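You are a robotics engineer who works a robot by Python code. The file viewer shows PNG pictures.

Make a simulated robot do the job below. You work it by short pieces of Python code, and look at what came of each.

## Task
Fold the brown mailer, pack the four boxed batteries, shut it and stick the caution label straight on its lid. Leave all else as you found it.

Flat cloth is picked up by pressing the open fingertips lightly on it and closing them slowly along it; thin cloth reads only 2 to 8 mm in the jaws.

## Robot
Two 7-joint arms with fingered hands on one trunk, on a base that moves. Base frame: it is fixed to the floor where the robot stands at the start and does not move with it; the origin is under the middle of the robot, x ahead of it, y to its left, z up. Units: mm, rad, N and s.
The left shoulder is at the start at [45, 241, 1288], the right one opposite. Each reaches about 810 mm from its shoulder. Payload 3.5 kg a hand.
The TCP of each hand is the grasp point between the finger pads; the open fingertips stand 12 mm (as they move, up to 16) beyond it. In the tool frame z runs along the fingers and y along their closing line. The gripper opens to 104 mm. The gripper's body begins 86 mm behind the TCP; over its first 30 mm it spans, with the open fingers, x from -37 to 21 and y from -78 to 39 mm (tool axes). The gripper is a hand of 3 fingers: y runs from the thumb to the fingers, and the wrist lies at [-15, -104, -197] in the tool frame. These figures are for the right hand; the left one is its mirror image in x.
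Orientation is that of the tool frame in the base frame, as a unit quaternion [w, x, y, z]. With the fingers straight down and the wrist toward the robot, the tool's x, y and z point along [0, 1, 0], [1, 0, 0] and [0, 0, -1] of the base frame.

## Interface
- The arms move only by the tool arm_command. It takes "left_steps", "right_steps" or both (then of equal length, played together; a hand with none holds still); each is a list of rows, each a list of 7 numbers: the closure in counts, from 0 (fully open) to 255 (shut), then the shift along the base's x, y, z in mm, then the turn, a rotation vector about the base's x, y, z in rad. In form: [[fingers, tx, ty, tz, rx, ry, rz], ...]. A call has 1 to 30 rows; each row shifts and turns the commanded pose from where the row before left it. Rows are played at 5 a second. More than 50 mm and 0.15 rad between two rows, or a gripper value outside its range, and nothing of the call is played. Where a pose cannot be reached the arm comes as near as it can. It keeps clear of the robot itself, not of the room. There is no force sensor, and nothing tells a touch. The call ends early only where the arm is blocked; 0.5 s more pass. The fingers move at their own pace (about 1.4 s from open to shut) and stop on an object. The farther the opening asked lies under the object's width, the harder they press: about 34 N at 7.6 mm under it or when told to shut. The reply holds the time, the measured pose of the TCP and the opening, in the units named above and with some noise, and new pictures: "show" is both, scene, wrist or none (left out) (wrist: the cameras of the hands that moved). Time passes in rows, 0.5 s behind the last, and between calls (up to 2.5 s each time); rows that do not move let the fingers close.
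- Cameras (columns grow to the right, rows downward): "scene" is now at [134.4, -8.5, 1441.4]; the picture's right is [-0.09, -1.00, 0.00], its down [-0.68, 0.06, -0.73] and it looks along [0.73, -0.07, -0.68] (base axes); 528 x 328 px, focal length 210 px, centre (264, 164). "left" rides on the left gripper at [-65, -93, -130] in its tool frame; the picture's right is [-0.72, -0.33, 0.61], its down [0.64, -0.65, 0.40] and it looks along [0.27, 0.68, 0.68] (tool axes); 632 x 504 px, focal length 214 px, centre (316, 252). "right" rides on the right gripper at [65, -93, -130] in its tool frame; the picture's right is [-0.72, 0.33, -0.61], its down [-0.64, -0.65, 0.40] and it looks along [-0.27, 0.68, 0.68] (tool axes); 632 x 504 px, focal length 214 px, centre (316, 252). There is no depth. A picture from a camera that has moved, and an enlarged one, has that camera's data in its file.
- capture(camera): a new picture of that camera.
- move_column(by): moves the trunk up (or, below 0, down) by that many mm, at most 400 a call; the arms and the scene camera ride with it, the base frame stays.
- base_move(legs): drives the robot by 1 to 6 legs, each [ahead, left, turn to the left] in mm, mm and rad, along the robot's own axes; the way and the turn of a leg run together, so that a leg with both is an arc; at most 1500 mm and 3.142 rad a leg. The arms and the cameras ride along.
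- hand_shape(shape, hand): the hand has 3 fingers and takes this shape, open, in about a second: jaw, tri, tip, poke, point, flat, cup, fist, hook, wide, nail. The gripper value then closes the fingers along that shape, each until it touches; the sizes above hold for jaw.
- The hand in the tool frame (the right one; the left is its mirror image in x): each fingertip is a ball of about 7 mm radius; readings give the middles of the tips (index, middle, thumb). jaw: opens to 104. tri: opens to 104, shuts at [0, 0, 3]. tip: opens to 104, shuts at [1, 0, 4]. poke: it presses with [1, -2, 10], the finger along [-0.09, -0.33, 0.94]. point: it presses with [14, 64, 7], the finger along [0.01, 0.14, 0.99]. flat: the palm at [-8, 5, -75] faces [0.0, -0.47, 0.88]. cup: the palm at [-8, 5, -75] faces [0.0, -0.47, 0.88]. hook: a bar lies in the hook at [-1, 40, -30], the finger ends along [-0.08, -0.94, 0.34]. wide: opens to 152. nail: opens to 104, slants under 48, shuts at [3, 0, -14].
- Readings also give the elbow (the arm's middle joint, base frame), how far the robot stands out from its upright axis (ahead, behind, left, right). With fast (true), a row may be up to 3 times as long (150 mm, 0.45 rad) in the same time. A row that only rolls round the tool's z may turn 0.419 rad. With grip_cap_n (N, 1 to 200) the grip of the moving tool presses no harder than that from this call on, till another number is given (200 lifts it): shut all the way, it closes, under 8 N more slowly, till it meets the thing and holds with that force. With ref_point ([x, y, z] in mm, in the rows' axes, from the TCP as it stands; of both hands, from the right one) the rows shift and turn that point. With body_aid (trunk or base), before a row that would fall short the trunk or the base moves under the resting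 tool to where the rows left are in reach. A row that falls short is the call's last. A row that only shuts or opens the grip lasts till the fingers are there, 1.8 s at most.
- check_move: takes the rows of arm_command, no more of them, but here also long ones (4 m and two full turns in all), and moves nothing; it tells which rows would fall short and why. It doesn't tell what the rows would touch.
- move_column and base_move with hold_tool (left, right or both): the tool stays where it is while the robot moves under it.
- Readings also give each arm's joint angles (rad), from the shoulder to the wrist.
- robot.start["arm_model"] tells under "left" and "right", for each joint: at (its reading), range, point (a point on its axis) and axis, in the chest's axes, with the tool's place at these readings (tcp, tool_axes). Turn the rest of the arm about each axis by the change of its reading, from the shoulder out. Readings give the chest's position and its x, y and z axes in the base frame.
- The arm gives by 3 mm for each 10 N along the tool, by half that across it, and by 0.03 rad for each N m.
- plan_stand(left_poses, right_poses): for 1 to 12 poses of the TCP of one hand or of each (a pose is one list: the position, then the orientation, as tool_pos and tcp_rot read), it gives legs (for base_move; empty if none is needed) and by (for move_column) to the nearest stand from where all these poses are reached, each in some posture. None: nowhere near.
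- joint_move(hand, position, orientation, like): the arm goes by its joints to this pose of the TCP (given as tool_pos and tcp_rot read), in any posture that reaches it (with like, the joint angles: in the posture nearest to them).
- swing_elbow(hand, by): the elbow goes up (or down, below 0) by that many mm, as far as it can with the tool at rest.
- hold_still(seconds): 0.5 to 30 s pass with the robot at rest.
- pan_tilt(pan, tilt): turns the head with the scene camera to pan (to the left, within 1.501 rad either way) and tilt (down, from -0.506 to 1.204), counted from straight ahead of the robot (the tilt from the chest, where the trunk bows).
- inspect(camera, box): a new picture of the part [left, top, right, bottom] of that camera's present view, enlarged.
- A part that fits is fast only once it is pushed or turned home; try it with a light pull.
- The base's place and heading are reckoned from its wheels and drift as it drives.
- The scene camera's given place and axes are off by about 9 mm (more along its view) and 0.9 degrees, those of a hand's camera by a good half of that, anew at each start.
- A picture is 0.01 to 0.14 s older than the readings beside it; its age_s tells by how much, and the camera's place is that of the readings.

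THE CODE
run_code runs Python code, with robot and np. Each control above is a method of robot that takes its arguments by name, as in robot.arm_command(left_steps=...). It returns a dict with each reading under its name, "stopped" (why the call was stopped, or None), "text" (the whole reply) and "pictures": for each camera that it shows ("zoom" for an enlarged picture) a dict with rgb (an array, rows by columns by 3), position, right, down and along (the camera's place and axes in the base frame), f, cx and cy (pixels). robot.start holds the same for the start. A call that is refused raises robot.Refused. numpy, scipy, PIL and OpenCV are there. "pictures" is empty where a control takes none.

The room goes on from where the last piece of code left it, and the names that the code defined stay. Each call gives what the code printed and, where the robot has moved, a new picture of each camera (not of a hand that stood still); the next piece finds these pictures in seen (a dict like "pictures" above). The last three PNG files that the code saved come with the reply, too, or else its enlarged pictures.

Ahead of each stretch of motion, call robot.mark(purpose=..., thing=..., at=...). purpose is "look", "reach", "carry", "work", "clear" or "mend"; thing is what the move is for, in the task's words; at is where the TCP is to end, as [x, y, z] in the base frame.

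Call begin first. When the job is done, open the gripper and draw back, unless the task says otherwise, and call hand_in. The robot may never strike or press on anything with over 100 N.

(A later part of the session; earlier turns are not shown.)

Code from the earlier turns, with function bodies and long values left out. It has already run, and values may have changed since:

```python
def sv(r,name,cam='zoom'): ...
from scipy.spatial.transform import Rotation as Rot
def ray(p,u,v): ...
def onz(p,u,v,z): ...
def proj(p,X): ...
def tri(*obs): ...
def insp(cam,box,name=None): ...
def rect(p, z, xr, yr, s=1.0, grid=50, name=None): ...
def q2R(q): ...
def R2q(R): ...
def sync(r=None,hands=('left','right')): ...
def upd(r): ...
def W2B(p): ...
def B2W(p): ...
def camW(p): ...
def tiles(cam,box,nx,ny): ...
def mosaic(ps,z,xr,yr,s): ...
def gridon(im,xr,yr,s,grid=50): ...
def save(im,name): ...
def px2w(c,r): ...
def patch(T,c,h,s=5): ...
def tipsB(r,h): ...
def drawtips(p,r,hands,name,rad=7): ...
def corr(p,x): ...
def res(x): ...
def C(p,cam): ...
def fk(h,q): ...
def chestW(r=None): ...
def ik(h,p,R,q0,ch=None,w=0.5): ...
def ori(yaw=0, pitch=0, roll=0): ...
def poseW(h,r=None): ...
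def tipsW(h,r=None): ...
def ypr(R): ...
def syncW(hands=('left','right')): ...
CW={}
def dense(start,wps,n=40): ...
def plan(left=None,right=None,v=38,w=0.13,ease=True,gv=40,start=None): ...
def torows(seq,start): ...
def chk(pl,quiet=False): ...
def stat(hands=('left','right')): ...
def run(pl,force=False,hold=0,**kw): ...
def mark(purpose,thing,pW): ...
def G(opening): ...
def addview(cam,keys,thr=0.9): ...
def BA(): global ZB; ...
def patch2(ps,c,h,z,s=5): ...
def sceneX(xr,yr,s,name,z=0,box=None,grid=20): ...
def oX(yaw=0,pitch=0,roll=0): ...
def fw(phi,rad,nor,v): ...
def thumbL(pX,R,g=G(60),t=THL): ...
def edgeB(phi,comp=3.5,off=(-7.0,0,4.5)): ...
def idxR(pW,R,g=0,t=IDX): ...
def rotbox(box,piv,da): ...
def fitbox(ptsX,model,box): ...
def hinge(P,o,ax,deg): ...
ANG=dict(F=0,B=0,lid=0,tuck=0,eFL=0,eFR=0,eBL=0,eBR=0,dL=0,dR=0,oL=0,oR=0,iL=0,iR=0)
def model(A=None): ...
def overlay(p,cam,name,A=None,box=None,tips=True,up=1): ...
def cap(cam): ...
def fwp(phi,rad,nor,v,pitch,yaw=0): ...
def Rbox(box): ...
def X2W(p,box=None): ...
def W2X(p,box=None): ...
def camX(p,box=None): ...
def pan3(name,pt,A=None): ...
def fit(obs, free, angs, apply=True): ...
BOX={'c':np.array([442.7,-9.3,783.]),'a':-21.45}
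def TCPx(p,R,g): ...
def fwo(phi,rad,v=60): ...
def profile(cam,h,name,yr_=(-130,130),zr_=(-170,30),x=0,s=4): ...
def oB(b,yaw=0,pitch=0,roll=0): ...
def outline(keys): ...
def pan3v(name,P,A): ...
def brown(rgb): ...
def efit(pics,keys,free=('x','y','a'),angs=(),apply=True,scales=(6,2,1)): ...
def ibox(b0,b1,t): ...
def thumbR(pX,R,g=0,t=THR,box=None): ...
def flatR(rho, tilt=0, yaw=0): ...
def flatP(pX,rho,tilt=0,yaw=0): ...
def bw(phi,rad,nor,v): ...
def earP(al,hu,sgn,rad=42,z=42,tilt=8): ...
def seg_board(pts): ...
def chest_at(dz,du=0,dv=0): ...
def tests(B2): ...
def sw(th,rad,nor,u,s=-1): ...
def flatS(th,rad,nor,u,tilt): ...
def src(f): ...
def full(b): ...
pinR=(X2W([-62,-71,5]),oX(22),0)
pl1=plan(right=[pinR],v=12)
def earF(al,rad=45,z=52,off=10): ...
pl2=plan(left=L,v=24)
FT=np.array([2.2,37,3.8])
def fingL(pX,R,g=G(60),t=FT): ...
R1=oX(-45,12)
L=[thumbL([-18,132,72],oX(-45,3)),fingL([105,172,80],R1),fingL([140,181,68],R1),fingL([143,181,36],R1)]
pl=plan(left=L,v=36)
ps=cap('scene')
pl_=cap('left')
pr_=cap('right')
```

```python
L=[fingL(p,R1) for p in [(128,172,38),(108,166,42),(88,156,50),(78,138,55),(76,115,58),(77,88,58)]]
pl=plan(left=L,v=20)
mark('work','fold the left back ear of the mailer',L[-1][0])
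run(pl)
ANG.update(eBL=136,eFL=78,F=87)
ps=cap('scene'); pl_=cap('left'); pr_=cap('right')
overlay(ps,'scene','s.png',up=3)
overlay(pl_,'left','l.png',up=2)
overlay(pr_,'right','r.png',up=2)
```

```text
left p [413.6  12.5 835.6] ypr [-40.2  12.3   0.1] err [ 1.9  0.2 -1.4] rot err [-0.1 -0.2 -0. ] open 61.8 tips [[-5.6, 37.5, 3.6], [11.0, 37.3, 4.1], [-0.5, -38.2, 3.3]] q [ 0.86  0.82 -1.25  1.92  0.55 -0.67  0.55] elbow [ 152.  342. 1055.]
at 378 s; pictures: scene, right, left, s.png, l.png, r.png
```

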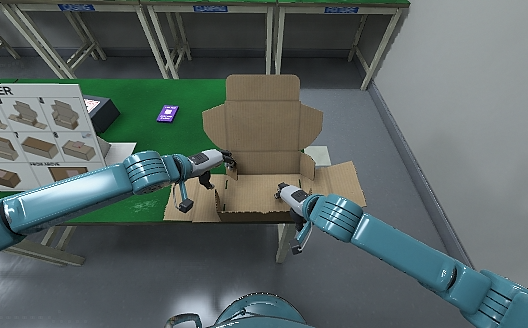

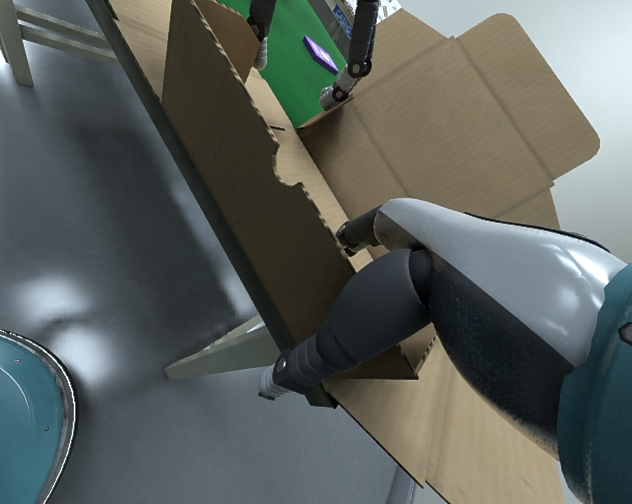

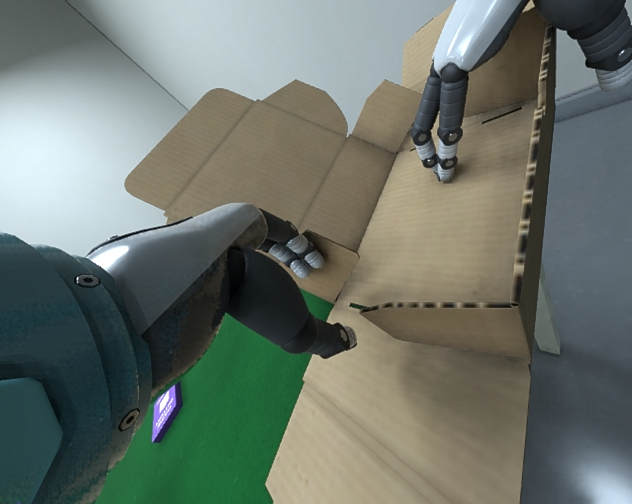

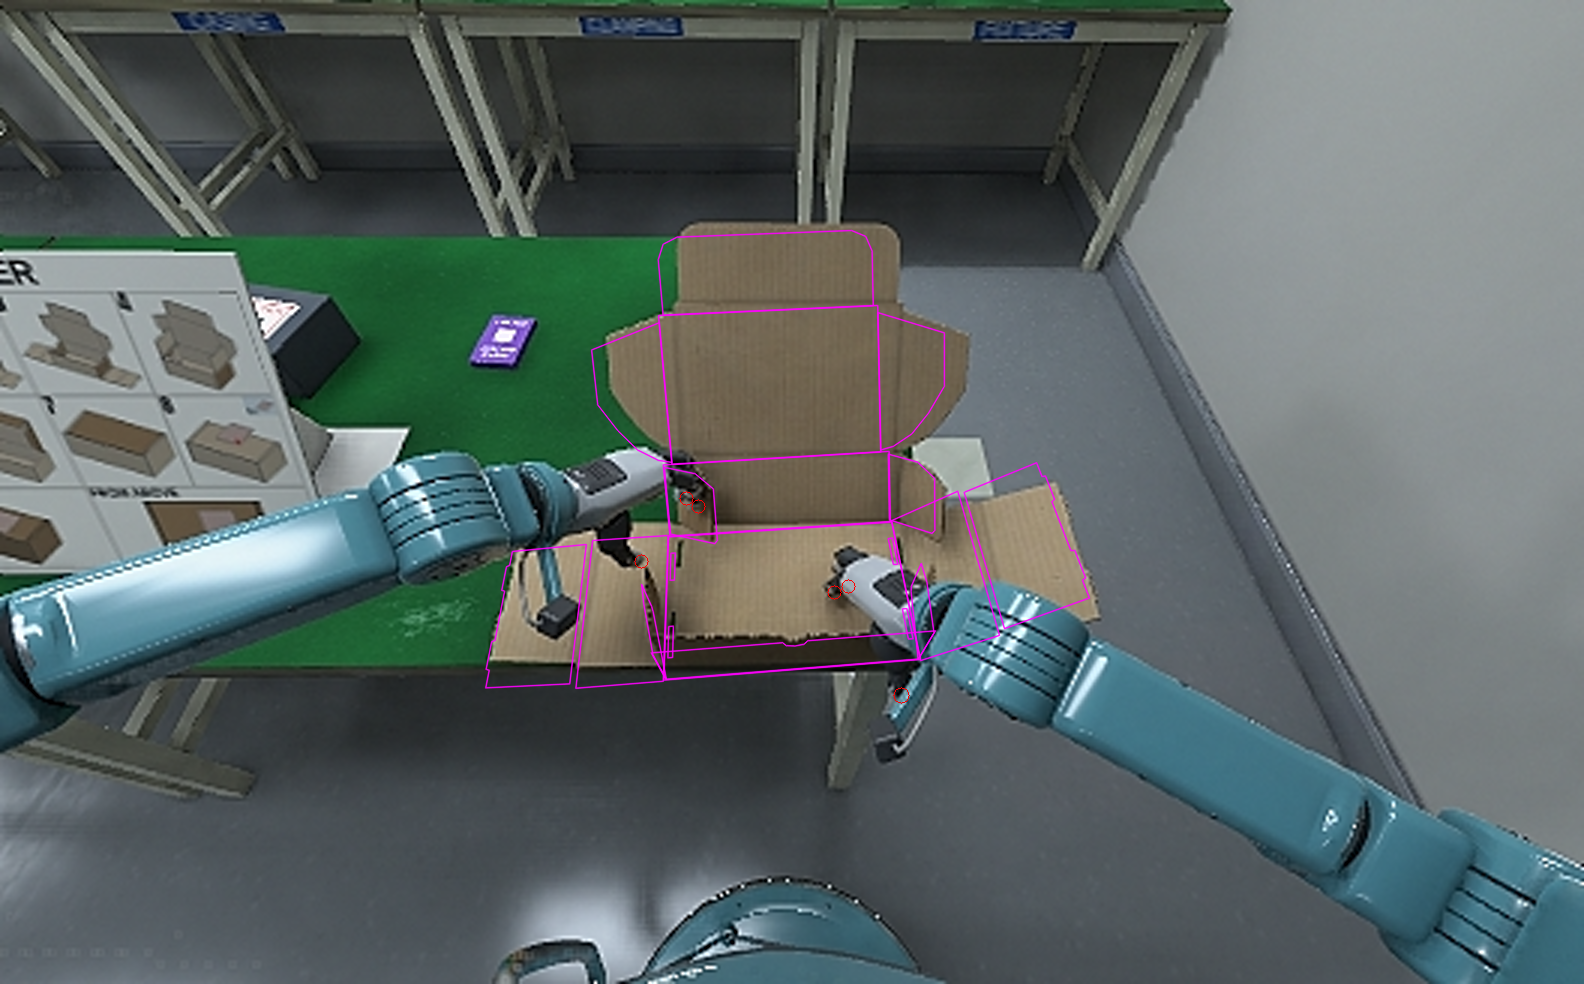

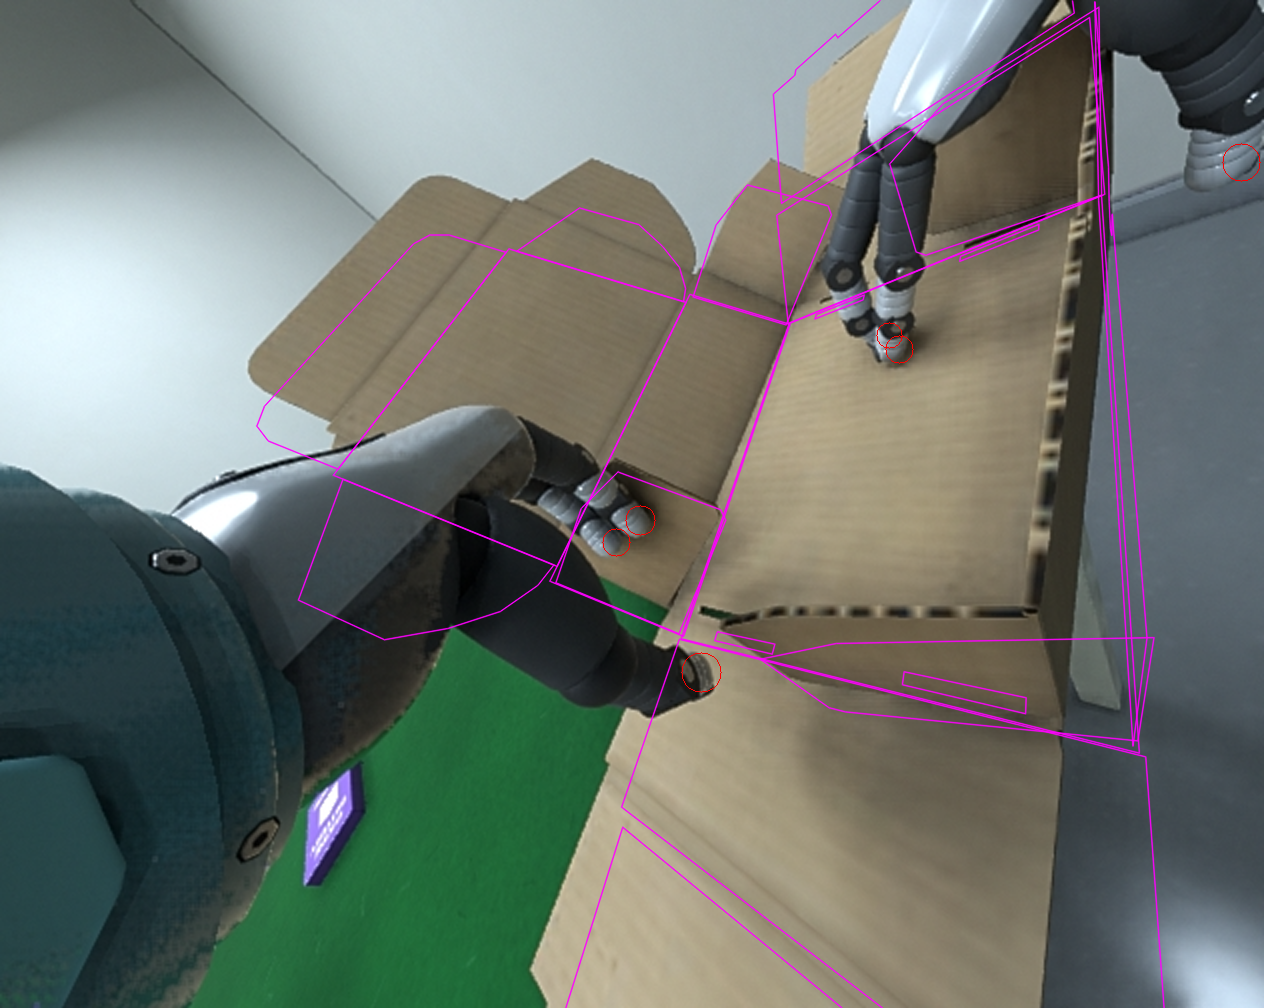

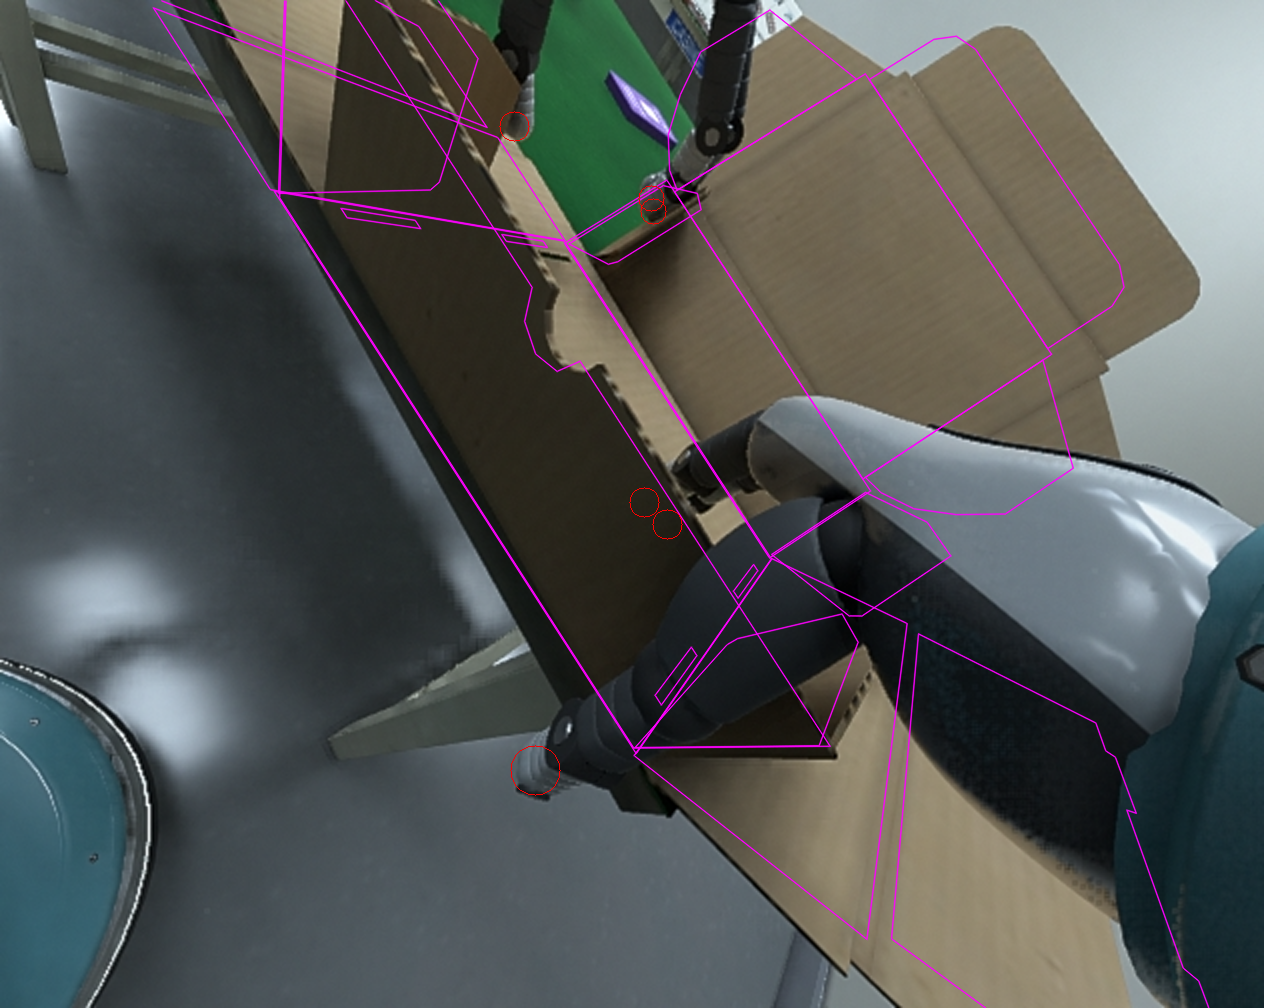

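```python
import types
def mpt(key,i): 
    return key,i
BOX.update(c=np.array([376.,-109,783]),a=-0.5); ANG.update(B=50,eBL=125,F=88)
efit([C(ps,'scene'),C(pl_,'left'),C(pr_,'right')],['tuck','dR','iL','oL','iR'],angs=('B','oR'),scales=(4,2,1))
overlay(ps,'scene','s.png',up=3)
overlay(pl_,'left','l.png',up=2)
overlay(pr_,'right','r.png',up=2)
import dis
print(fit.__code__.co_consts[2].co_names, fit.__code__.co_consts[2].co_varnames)
```

```text
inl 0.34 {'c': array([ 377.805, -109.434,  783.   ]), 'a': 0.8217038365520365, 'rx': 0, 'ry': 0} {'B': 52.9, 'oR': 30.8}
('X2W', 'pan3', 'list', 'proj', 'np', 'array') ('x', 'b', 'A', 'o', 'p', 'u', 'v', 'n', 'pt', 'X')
at 378 s; pictures: s.png, l.png, r.png
```

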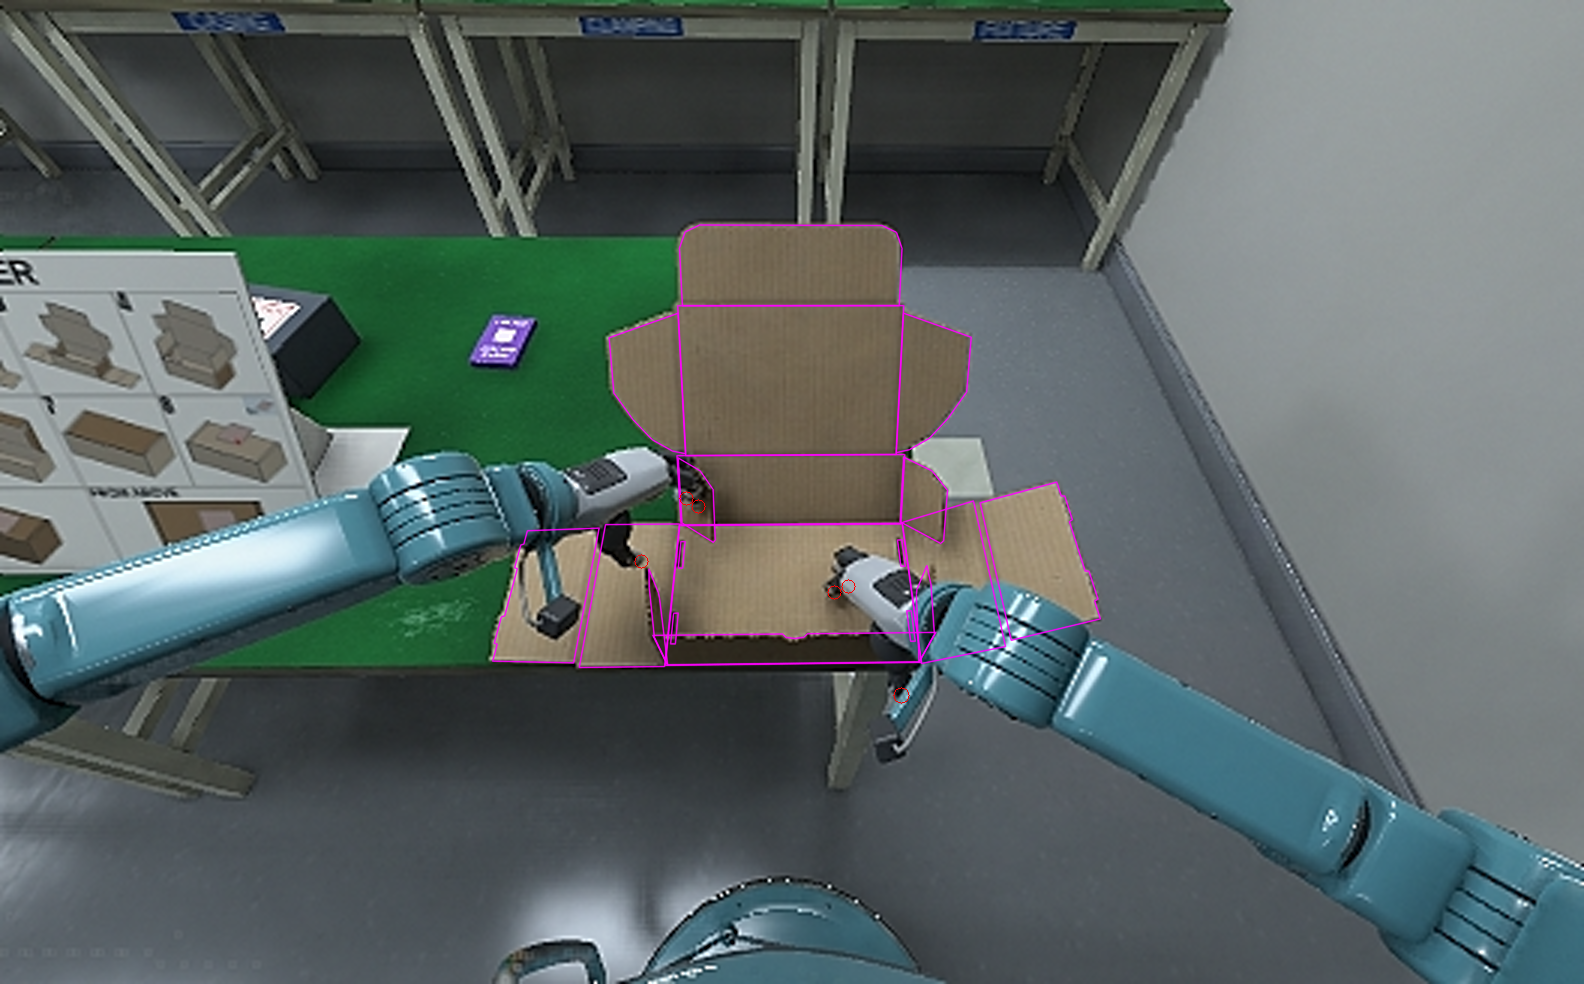

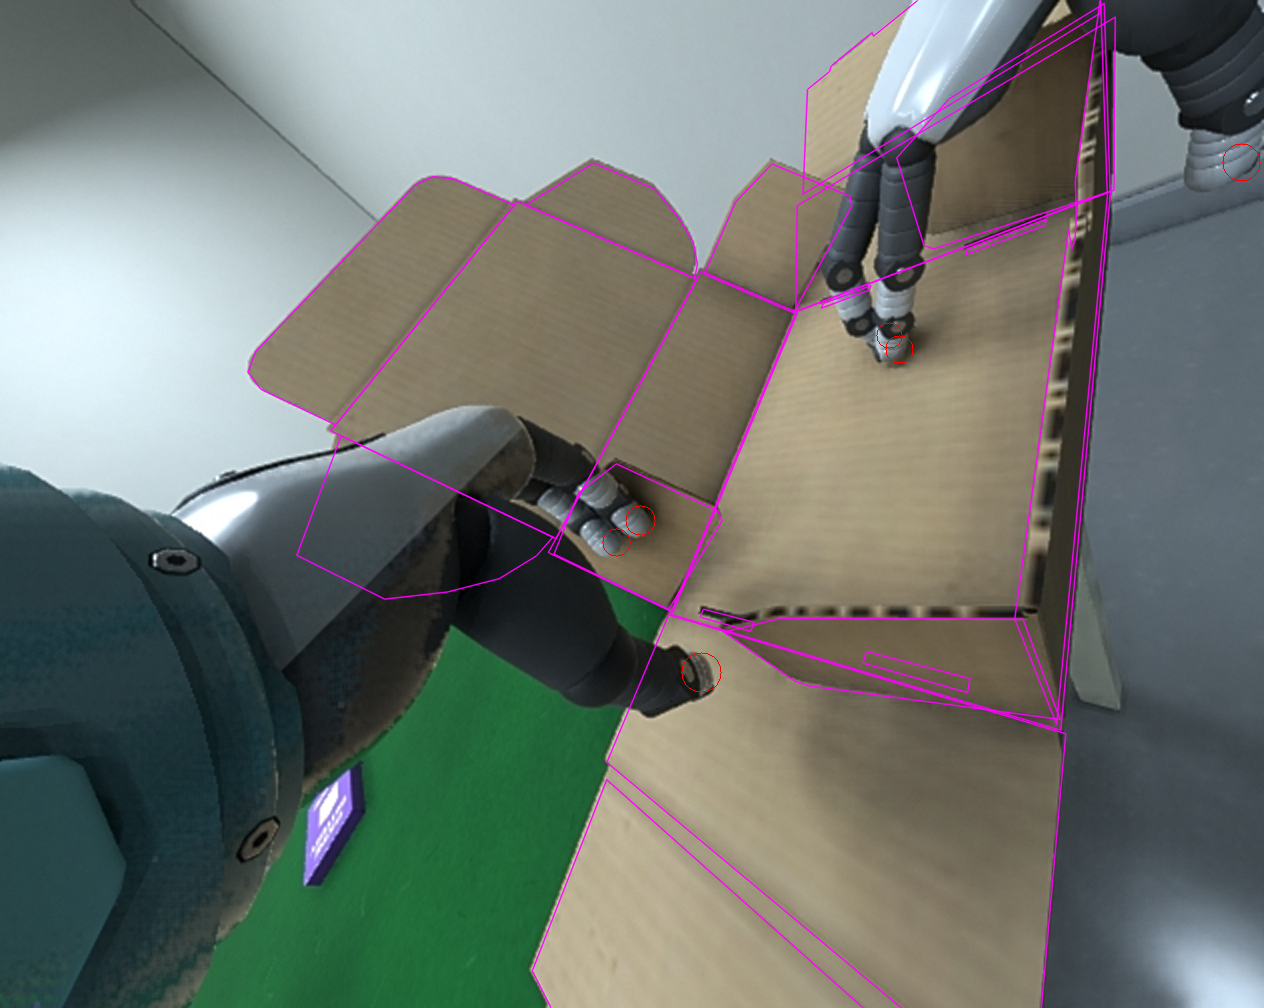

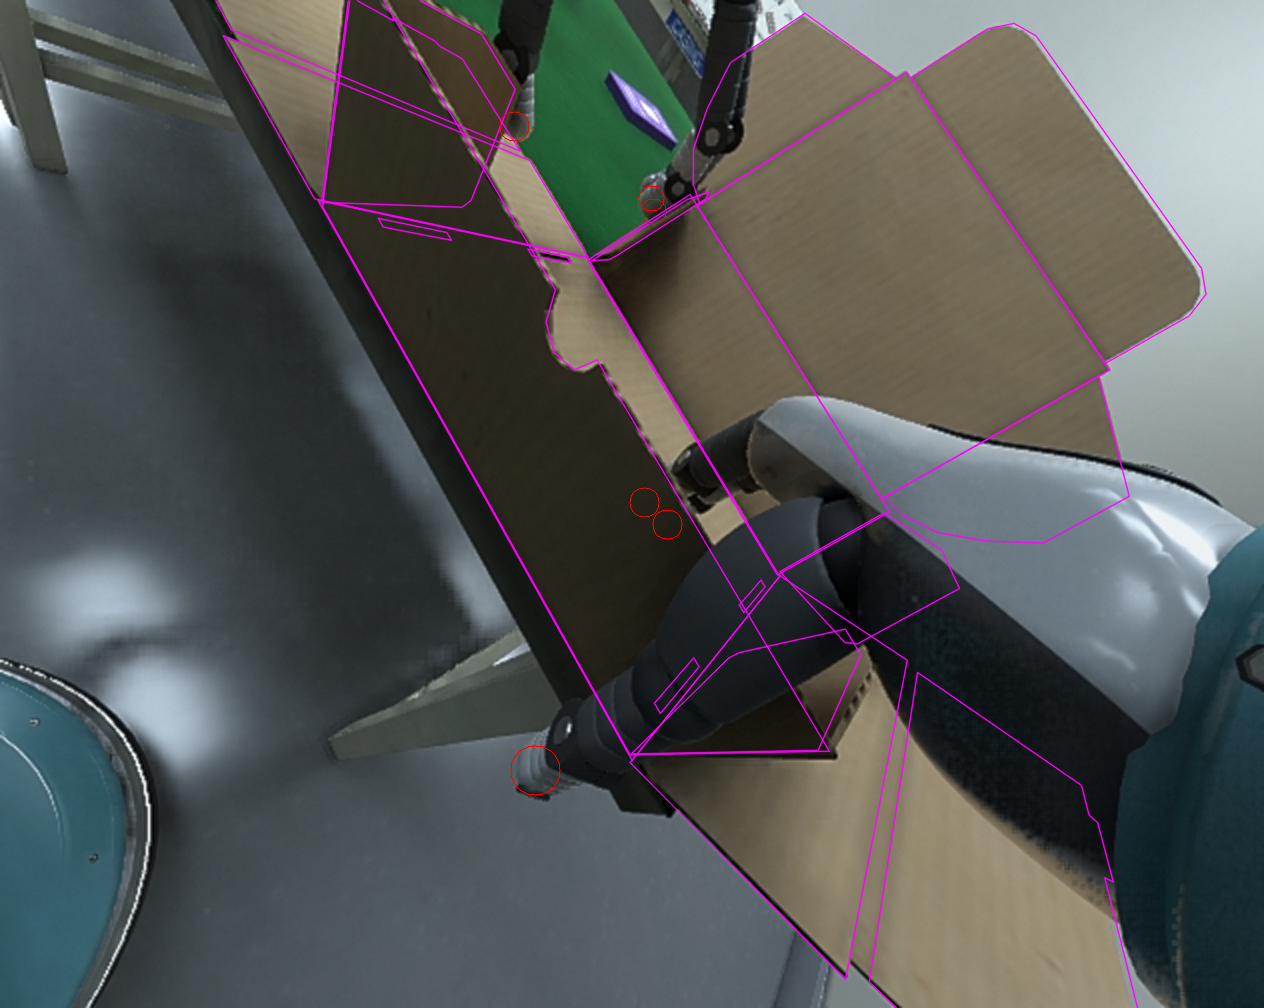

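```python
def earR(rho,yaw=0,box=None):
    r=np.radians(rho)
    M=np.array([[np.cos(r),0,np.sin(r)],[0,-1,0],[np.sin(r),0,-np.cos(r)]]).T
    return Rbox(box or BOX)*Rot.from_euler('z',yaw,degrees=True)*Rot.from_matrix(M)
def earPt(B,a=54,h=30,v=118.5):
    b=np.radians(B)
    return np.array([77.5+h*np.cos(b)-a*np.sin(b),v,h*np.sin(b)+a*np.cos(b)])
print(W2X(CW['left'][0]+CW['left'][1].apply(FT)))
L=[fingL((70,114,80),oX(-48,10)),fingL((64,108,106),oX(-62,6)),
   (X2W(earPt(53,v=134)+[-6,0,48]),earR(11,5),G(84)),(X2W(earPt(53,v=134)+[-3,0,22]),earR(11),G(84))]
pl=plan(left=L,v=26)
mark('reach','left back ear of the mailer',X2W(earPt(53)))
run(pl)
ANG.update(eBL=65,F=87)
ps=cap('scene'); pl_=cap('left')
overlay(ps,'scene','s.png',up=3)
overlay(pl_,'left','l.png',up=2)
```

```text
[64.983 98.647 58.   ]
left p [424.6  24.9 860.2] ypr [-89.2   0.1  11.1] err [-0.7 -0.4 -1.3] rot err [-0.1 -0.1 -0. ] open 85.3 tips [[-5.9, 48.9, 3.5], [11.2, 49.0, 3.7], [-0.1, -49.3, 2.8]] q [ 1.25  0.76 -1.48  1.64  1.6  -0.79 -0.9 ] elbow [ 209.  325. 1117.]
at 382 s; pictures: scene, right, left, s.png, l.png
```

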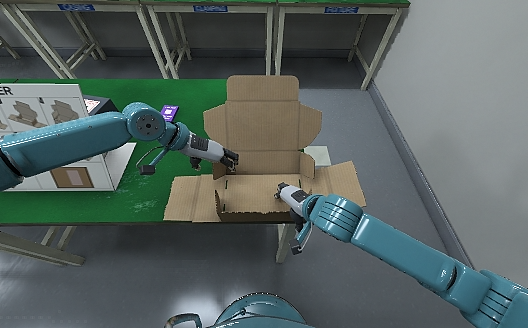

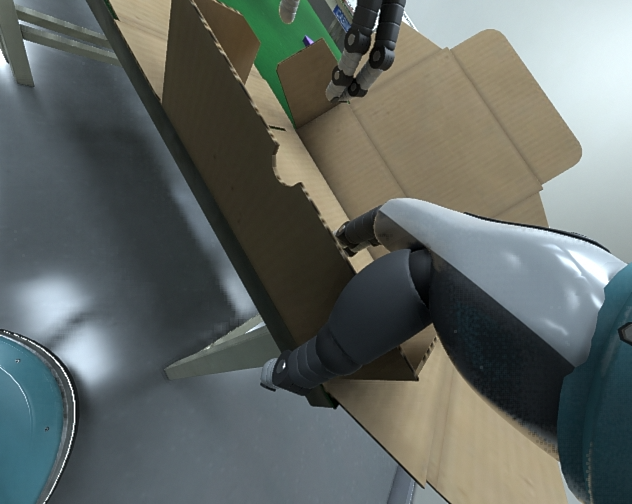

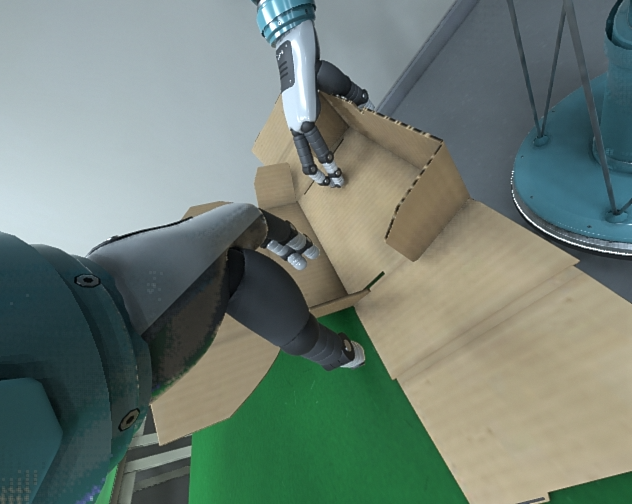

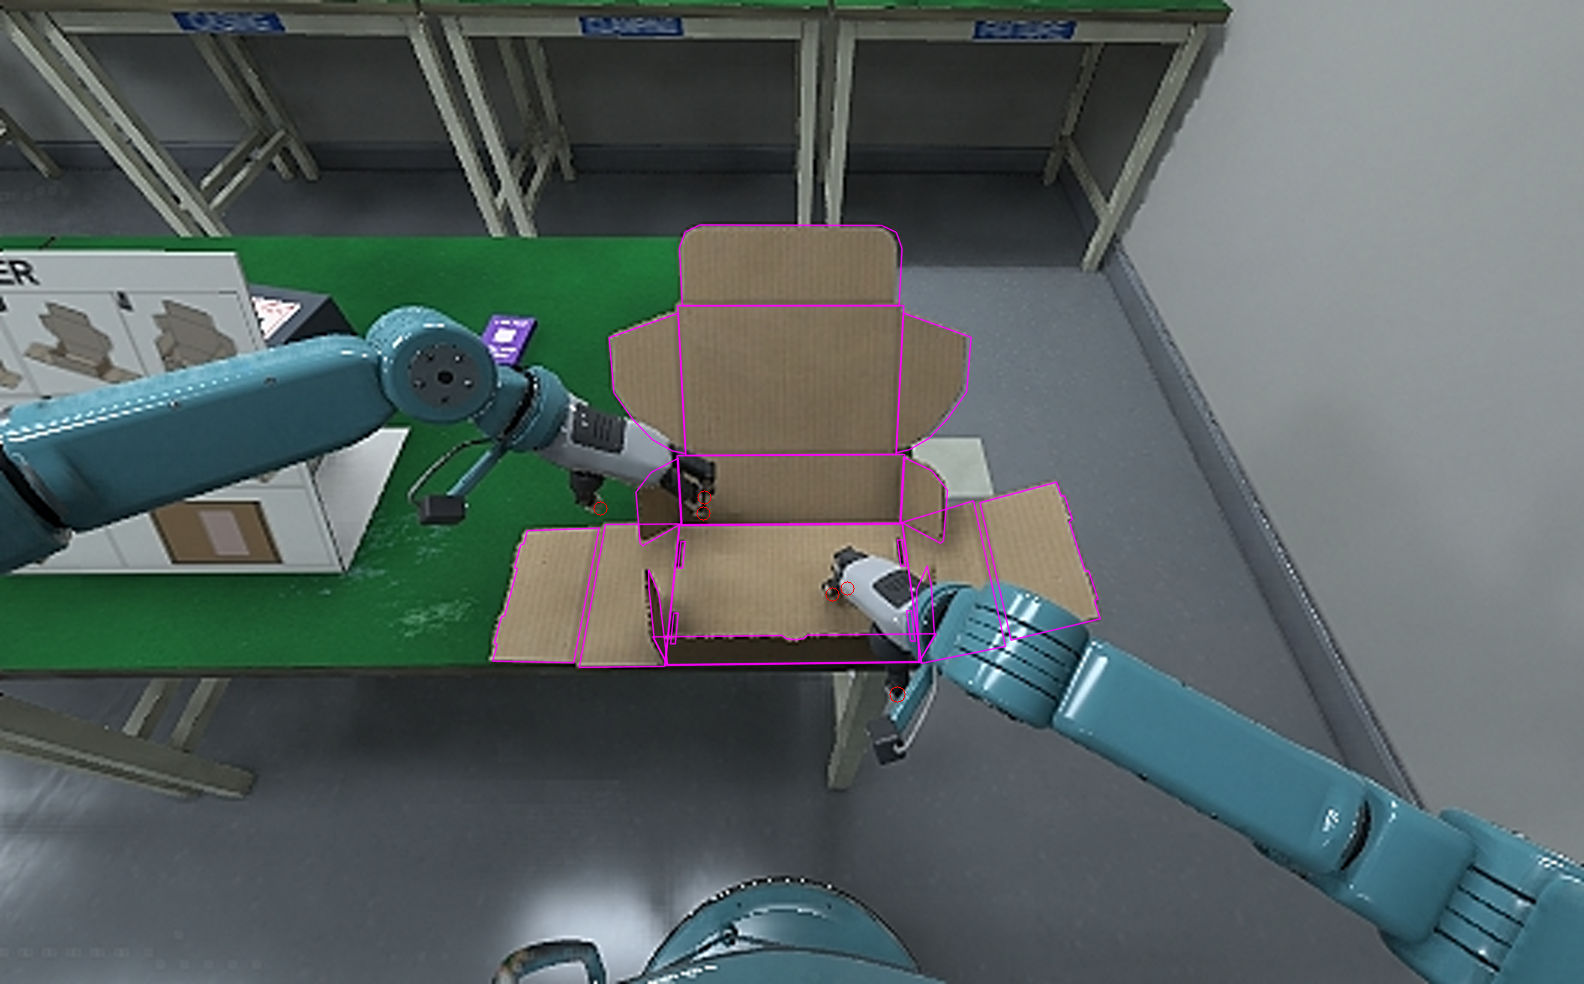

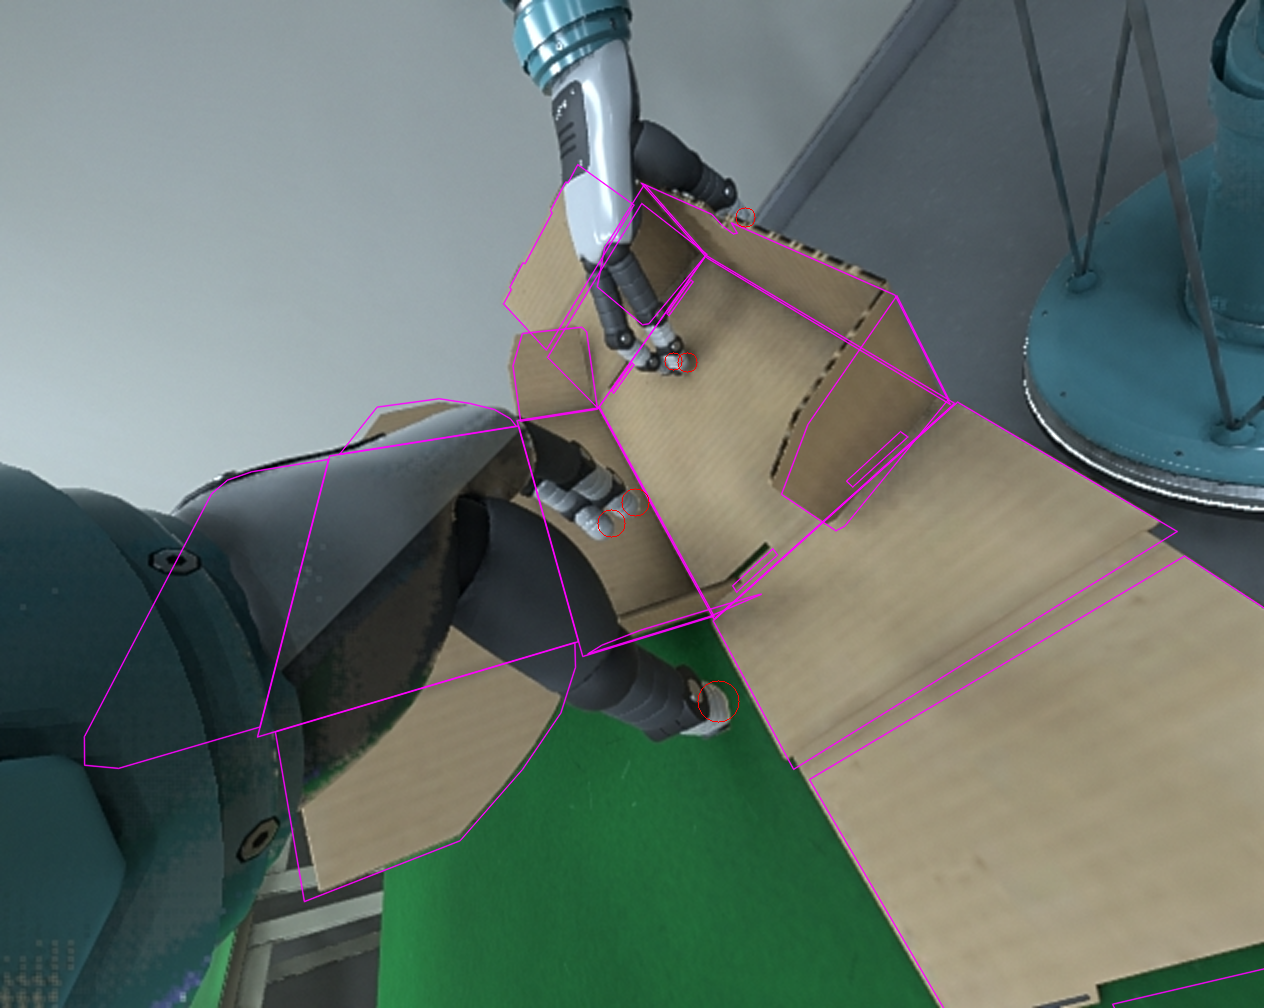

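```python
ANG.update(B=50,eBL=69,eFL=80)
efit([C(ps,'scene'),C(seen['right'],'right'),C(pl_,'left')],['tuck','dR','dL'],free=(),angs=('B',),scales=(3,1))
B0=ANG['B']; rho0=45-(87-B0)
print(B0,rho0)
L=[(X2W(earPt(B0,v=126)),earR(rho0),G(50)),(X2W(earPt(B0)),earR(rho0),G(8)),(X2W(earPt(B0)),earR(rho0),255)]
pl=plan(left=L,v=14,gv=30)
run(pl,hold=2,grip_cap_n=25)
L=[(X2W(earPt(b)),earR(rho0+b-B0),255) for b in np.linspace(B0,74,5)[1:]]
pl=plan(left=L,v=10,w=0.06)
mark('work','raise the back wall of the mailer by its ear',L[-1][0])
run(pl)
ANG.update(B=74,eBL=90)
ps=cap('scene'); pl_=cap('left'); pr_=cap('right')
overlay(ps,'scene','s.png',up=3)
overlay(pl_,'left','l.png',up=2)
overlay(pr_,'right','r.png',up=2)
```

```text
inl 0.21 {'c': array([ 377.805, -109.434,  783.   ]), 'a': 0.8217038365520365, 'rx': 0, 'ry': 0} {'B': 48.8}
48.79422898225123 6.7942289822512265
left p [433.7   9.9 841. ] ypr [-89.    0.2   7. ] err [ 1.   0.  -0.1] rot err [-0.2 -0.2  0.1] open 6.3 tips [[-9.8, 4.8, 2.3], [11.4, 6.7, 1.6], [-2.3, -5.6, 0.0]] q [ 1.23  0.66 -1.46  1.49  1.66 -0.83 -0.96] elbow [ 227.  298. 1105.]
left p [409.9   8.8 827.5] ypr [-89.    0.4  32.1] err [-0.1 -0.8  0.8] rot err [-0.3 -0.1 -0. ] open 6.9 tips [[-7.9, 5.7, 3.5], [10.9, 7.5, 1.3], [-2.3, -5.6, 0.0]] q [ 1.03  0.83 -1.48  1.88  0.79 -0.52 -0.49] elbow [ 175.  338. 1080.]
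at 393 s; pictures: scene, left, s.png, l.png, r.png
```

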